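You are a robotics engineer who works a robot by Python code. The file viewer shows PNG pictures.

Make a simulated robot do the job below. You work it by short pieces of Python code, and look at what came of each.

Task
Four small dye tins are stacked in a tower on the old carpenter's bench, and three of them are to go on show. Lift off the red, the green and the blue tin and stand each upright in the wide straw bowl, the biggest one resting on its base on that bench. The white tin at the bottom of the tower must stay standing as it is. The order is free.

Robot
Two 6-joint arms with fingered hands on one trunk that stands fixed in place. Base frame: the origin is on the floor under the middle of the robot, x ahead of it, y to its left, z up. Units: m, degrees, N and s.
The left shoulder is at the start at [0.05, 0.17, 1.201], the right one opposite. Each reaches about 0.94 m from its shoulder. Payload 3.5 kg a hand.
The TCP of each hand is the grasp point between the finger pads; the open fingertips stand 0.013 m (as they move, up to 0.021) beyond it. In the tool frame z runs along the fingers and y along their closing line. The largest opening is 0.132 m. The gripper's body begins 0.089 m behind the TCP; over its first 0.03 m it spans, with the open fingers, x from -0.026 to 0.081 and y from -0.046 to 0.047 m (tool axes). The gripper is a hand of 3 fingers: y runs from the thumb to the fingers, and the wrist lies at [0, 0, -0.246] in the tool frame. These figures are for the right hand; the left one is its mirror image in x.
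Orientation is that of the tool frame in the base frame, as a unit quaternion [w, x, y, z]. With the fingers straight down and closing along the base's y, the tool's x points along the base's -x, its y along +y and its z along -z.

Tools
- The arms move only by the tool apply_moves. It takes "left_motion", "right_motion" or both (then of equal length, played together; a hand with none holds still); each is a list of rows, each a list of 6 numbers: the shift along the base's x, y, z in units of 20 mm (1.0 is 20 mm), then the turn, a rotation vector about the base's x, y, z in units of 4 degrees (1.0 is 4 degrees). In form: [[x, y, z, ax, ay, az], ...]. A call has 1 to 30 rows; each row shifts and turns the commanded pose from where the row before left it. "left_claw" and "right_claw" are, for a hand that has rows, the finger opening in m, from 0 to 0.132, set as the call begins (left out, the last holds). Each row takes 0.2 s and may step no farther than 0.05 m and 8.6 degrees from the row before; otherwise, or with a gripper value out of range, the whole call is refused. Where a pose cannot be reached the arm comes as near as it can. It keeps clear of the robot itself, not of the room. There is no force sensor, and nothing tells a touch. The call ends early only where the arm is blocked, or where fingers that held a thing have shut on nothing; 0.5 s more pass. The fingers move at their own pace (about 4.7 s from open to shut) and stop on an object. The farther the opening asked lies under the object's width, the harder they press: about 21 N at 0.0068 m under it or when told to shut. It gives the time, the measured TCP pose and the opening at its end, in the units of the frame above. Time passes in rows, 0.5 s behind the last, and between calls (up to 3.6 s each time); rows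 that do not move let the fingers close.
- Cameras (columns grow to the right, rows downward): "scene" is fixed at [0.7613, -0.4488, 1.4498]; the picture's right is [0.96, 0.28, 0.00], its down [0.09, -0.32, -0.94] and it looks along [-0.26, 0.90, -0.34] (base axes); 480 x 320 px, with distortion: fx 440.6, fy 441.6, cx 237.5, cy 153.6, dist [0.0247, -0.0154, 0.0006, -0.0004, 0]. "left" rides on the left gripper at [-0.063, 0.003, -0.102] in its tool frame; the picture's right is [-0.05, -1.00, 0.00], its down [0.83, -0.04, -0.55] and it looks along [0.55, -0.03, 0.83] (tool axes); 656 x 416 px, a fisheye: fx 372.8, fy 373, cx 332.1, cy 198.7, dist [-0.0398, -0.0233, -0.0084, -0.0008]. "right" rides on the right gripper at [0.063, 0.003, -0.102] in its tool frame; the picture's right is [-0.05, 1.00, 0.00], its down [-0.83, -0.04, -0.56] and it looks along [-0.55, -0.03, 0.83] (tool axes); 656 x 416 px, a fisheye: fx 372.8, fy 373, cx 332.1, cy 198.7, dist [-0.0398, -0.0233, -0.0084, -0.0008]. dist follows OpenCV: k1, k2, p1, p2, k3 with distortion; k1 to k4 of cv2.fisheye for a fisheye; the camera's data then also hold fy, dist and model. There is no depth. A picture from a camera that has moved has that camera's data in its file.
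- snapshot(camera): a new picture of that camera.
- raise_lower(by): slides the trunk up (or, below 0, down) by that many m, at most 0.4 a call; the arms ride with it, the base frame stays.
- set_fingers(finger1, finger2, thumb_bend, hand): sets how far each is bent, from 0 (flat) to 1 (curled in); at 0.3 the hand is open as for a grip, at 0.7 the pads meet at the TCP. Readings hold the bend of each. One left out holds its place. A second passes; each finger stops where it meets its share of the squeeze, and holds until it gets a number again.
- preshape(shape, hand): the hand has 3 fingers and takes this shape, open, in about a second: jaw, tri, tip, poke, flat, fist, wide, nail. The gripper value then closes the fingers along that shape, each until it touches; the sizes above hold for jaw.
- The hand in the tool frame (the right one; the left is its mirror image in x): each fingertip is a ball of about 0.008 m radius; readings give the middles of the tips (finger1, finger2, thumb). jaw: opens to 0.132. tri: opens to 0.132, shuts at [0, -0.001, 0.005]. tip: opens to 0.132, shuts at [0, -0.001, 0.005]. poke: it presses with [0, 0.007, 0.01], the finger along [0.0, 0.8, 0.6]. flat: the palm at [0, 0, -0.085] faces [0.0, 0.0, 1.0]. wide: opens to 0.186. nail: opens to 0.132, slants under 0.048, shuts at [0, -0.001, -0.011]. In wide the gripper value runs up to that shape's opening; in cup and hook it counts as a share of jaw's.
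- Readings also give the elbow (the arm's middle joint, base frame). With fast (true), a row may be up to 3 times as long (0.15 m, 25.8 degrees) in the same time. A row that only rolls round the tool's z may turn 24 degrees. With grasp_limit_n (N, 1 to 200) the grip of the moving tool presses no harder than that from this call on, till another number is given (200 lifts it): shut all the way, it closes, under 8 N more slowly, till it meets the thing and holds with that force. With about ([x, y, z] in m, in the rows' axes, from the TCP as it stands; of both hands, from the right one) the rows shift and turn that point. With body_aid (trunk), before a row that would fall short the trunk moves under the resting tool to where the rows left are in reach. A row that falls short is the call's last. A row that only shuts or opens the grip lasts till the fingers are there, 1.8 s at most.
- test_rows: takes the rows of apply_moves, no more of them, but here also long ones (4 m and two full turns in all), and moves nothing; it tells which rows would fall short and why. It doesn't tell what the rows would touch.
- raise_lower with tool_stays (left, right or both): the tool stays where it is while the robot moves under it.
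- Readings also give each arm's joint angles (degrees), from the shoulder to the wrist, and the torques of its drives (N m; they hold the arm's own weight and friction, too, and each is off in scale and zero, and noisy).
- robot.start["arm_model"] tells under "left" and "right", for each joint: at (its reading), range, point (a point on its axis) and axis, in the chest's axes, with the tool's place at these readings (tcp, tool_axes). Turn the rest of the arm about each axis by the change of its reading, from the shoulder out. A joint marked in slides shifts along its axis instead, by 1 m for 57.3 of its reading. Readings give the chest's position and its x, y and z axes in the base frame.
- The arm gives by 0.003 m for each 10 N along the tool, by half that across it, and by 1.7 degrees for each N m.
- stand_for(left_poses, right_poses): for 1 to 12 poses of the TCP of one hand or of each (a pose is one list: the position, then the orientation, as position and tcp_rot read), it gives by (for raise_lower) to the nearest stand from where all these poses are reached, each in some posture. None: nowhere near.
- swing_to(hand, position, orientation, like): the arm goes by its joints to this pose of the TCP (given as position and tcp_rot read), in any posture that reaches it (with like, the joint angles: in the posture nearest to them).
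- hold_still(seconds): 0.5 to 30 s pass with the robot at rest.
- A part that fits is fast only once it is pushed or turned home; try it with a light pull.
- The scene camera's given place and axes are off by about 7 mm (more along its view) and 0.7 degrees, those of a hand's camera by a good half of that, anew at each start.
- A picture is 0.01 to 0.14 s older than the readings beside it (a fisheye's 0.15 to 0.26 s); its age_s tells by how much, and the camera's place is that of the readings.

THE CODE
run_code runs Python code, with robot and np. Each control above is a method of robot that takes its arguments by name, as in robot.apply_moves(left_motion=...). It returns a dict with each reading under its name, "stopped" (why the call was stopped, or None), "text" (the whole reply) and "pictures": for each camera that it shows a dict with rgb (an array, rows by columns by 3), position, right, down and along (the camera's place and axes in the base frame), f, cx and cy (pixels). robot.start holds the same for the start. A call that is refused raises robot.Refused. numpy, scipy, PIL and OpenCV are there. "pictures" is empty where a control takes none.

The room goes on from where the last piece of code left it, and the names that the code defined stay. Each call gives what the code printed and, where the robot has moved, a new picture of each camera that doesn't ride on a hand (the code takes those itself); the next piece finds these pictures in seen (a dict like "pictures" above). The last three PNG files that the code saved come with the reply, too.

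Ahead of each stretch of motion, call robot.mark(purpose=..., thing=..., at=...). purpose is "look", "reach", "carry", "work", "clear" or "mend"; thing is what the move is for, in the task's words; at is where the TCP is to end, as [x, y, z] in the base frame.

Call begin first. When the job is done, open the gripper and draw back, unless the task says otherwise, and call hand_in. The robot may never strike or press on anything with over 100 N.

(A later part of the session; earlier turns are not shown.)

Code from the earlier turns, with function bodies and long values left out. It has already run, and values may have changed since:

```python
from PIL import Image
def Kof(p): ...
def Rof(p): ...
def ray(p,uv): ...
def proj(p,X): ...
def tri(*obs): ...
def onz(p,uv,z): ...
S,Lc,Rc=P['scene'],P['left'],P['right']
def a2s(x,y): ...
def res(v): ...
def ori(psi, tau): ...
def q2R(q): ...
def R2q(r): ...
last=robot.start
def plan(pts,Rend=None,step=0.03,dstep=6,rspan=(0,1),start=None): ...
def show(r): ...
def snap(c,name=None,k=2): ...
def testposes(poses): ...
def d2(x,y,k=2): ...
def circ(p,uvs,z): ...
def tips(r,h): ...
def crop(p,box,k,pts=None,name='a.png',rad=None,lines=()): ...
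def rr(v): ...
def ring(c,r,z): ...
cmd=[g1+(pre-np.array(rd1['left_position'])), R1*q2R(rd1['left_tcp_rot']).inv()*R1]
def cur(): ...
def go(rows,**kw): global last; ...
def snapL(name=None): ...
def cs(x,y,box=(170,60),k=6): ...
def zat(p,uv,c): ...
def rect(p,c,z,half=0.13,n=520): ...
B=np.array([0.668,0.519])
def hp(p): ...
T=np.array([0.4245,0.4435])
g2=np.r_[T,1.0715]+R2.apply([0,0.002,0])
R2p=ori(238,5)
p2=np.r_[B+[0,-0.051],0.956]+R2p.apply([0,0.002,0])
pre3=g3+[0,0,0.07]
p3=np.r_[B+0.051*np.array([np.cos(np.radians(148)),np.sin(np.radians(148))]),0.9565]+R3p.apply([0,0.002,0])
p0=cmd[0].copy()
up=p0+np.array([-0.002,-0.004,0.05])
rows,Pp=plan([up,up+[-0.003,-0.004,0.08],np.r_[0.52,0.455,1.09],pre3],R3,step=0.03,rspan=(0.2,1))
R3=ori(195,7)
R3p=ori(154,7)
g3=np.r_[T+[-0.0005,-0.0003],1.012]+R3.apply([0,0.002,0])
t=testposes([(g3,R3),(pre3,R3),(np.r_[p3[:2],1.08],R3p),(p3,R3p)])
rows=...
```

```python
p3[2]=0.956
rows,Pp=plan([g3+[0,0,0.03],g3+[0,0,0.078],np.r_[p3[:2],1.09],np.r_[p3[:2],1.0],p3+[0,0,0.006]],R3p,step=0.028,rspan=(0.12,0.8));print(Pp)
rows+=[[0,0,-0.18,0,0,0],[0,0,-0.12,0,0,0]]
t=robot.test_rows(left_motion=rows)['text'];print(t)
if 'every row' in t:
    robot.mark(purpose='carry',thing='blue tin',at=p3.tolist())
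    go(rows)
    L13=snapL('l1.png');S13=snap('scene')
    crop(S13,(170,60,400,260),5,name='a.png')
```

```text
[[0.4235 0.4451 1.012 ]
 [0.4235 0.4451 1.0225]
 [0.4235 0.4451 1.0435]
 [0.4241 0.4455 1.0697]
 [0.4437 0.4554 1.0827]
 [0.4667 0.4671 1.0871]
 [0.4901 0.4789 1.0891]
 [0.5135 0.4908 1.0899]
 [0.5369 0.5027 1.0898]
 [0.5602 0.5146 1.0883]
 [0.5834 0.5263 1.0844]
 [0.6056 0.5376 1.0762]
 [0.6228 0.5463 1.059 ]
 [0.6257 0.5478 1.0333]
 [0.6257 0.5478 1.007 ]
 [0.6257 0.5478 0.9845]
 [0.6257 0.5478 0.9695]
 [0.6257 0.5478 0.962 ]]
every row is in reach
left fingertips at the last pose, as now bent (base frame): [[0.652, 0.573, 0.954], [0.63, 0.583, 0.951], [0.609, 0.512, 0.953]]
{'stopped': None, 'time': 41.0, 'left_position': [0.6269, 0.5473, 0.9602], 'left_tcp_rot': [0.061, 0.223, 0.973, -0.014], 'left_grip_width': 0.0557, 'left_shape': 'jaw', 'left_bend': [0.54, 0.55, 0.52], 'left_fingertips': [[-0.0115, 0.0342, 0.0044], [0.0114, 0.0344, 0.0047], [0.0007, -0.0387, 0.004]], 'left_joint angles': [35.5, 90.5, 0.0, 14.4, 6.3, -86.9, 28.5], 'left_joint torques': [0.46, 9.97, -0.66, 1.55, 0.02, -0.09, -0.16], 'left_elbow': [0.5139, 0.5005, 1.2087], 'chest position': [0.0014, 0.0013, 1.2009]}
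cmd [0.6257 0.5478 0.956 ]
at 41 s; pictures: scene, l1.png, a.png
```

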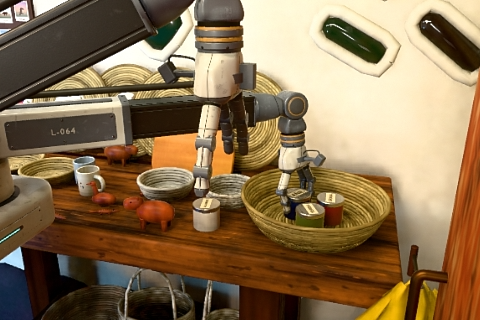

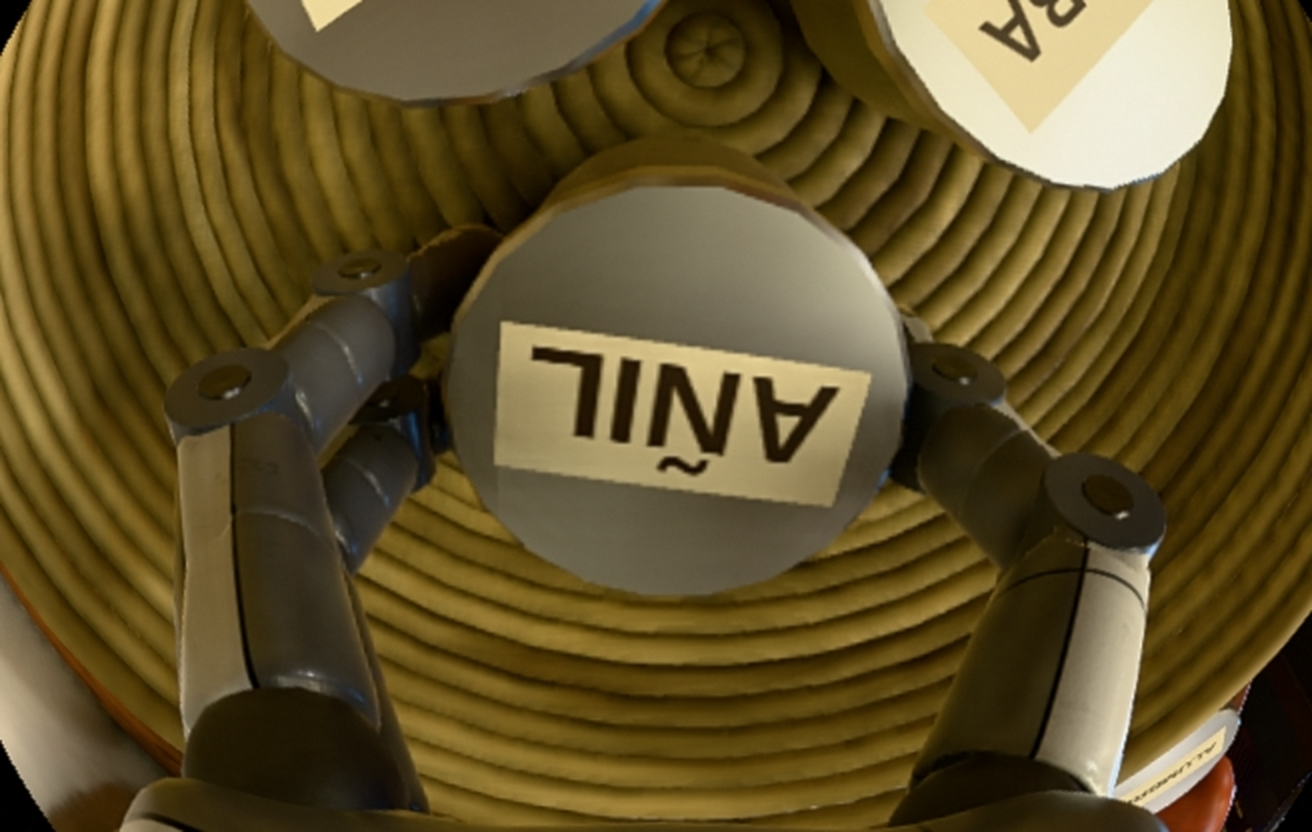

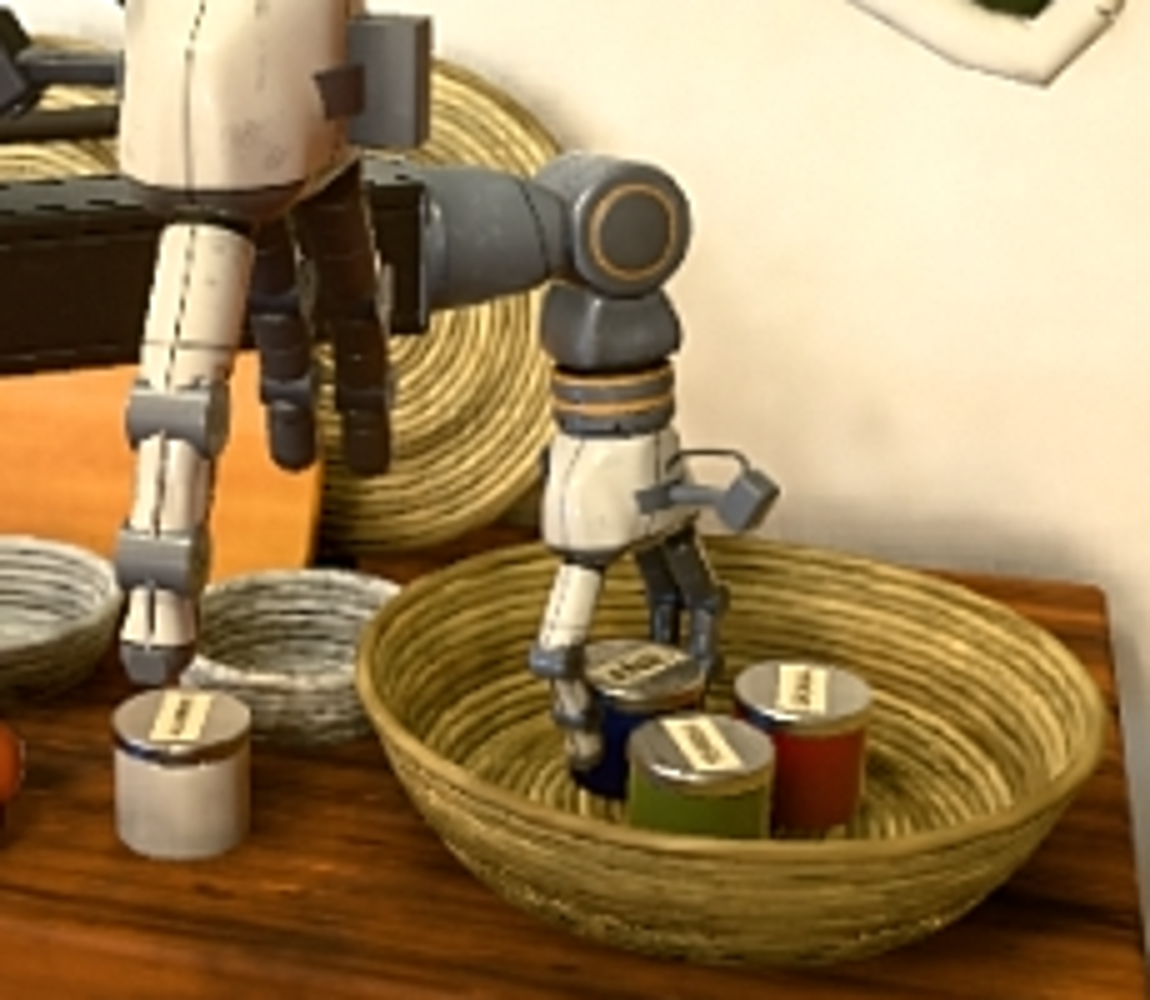

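```python
p0=cmd[0].copy();end=np.array([0.56,0.49,1.17])
rows,Pp=plan([p0+[-0.004,0.002,0.05],p0+[-0.010,0.0,0.12],end],R3p,step=0.03)
t=robot.test_rows(left_motion=rows)['text'];print(t)
if 'every row' in t:
    robot.mark(purpose='clear',thing='blue tin',at=end.tolist())
    go([[0]*6],left_claw=0.095)
    if last['left_grip_width']>0.08: go(rows)
    L14=snapL('l1.png');S14=snap('scene','s1.png',3)
    Image.fromarray(np.clip(np.abs(S14['rgb'].astype(int)-S['rgb'].astype(int))*3,0,255).astype(np.uint8)).resize((960,640)).save('a.png')
```

```text
every row is in reach
left fingertips at the last pose, as now bent (base frame): [[0.586, 0.515, 1.168], [0.564, 0.525, 1.165], [0.543, 0.454, 1.167]]
{'stopped': None, 'time': 42.6, 'left_position': [0.6264, 0.548, 0.9582], 'left_tcp_rot': [0.061, 0.223, 0.973, -0.015], 'left_grip_width': 0.0923, 'left_shape': 'jaw', 'left_bend': [0.41, 0.41, 0.43], 'left_fingertips': [[-0.0121, 0.0553, 0.0056], [0.0116, 0.0544, 0.0059], [0.0002, -0.0574, 0.0039]], 'left_joint angles': [35.5, 90.3, 0.0, 14.5, 6.3, -86.9, 28.5], 'left_joint torques': [-0.53, 12.57, -0.84, 2.02, 0.02, 0.12, -0.24], 'left_elbow': [0.5147, 0.5028, 1.2028], 'chest position': [0.0017, 0.0016, 1.2007]}
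cmd [0.6257 0.5478 0.956 ]
{'stopped': None, 'time': 45.2, 'left_position': [0.5596, 0.4904, 1.1723], 'left_tcp_rot': [0.061, 0.223, 0.973, -0.014], 'left_grip_width': 0.0923, 'left_shape': 'jaw', 'left_bend': [0.41, 0.41, 0.43], 'left_fingertips': [[-0.0121, 0.0553, 0.0056], [0.012, 0.0563, 0.0064], [0.0002, -0.0574, 0.0039]], 'left_joint angles': [34.6, 110.4, 0.0, 11.6, 6.5, -106.7, 31.6], 'left_joint torques': [0.08, 10.87, -0.45, 8.35, 0.12, 0.08, -0.23], 'left_elbow': [0.4555, 0.449, 1.383], 'chest position': [0.0016, 0.0015, 1.2007]}
cmd [0.56 0.49 1.17]
at 45 s; pictures: scene, l1.png, s1.png, a.png
```

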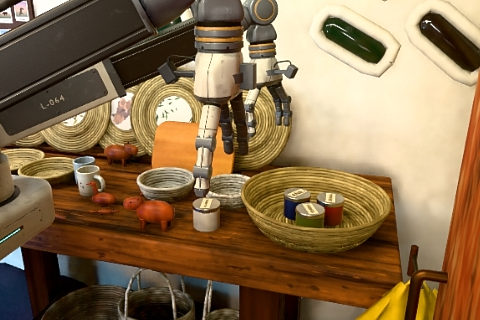

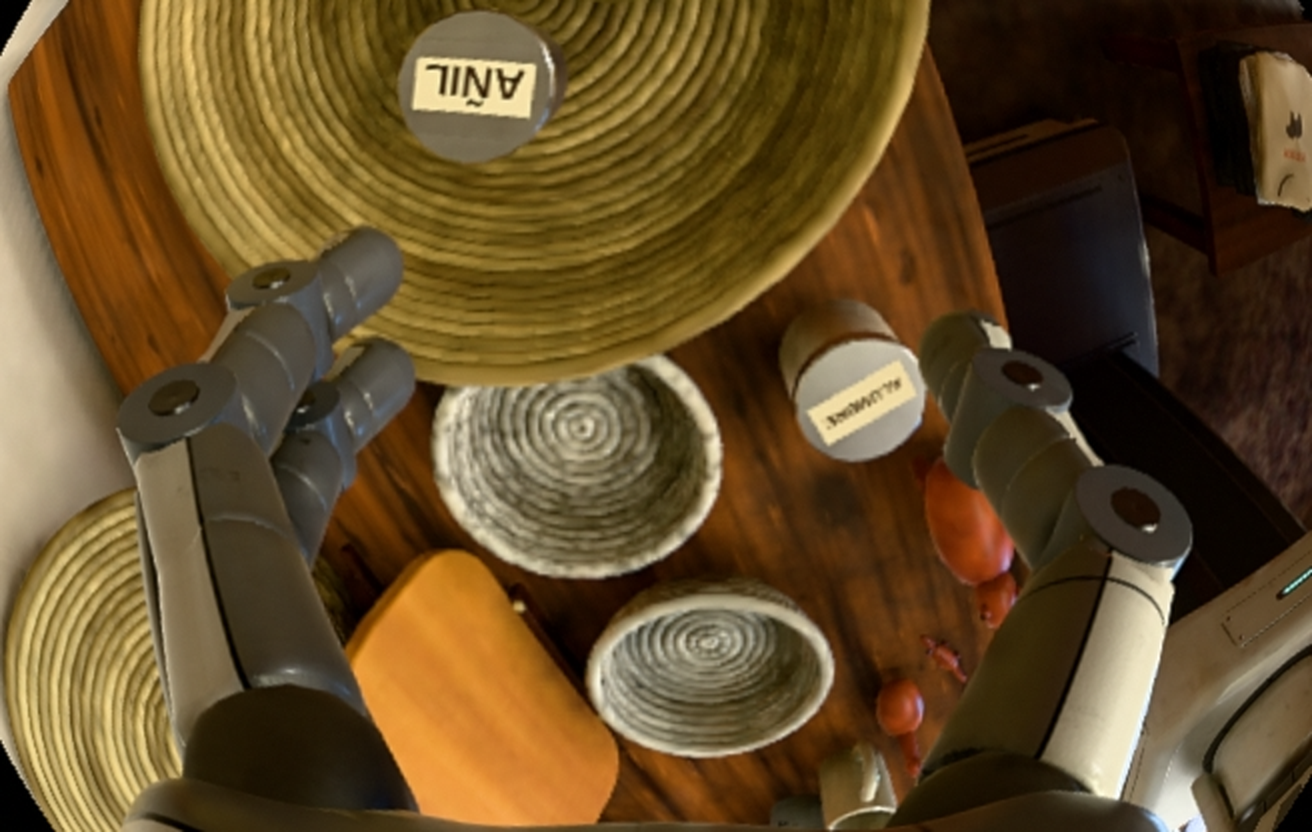

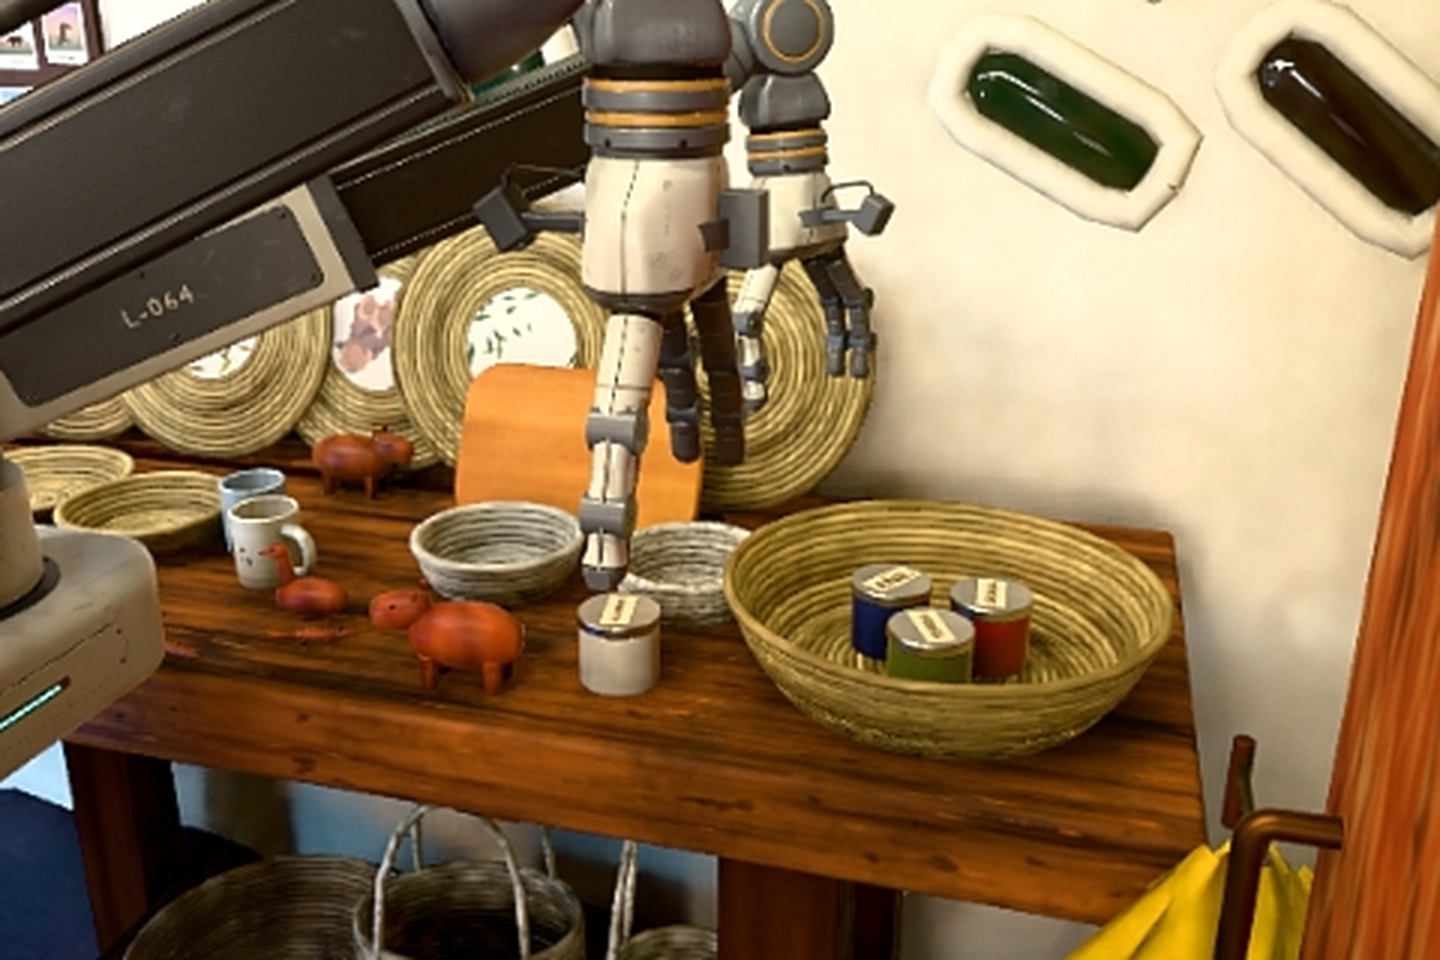

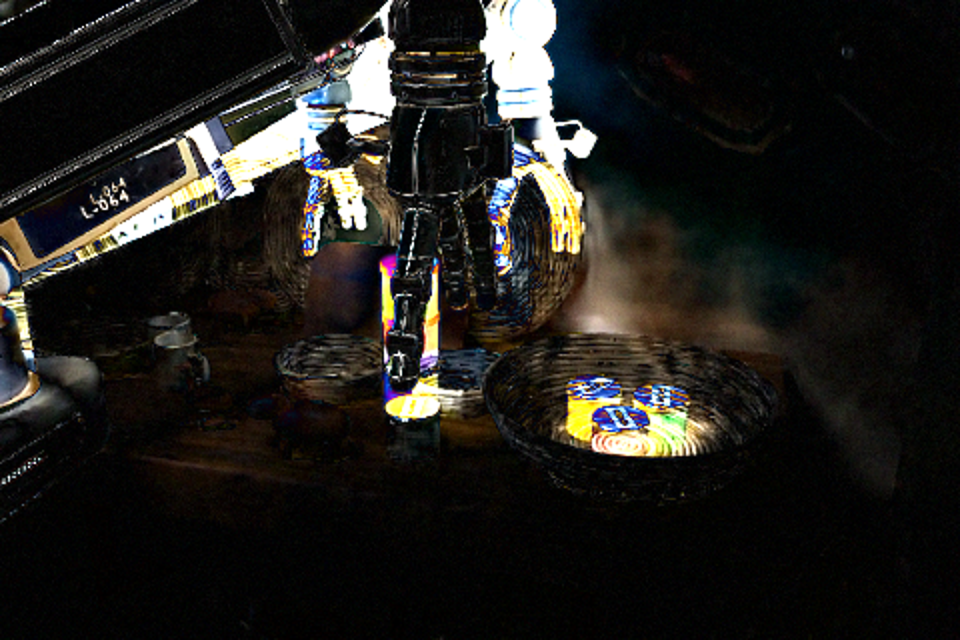

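Request:
hand_in()

```text
Handed in.
```

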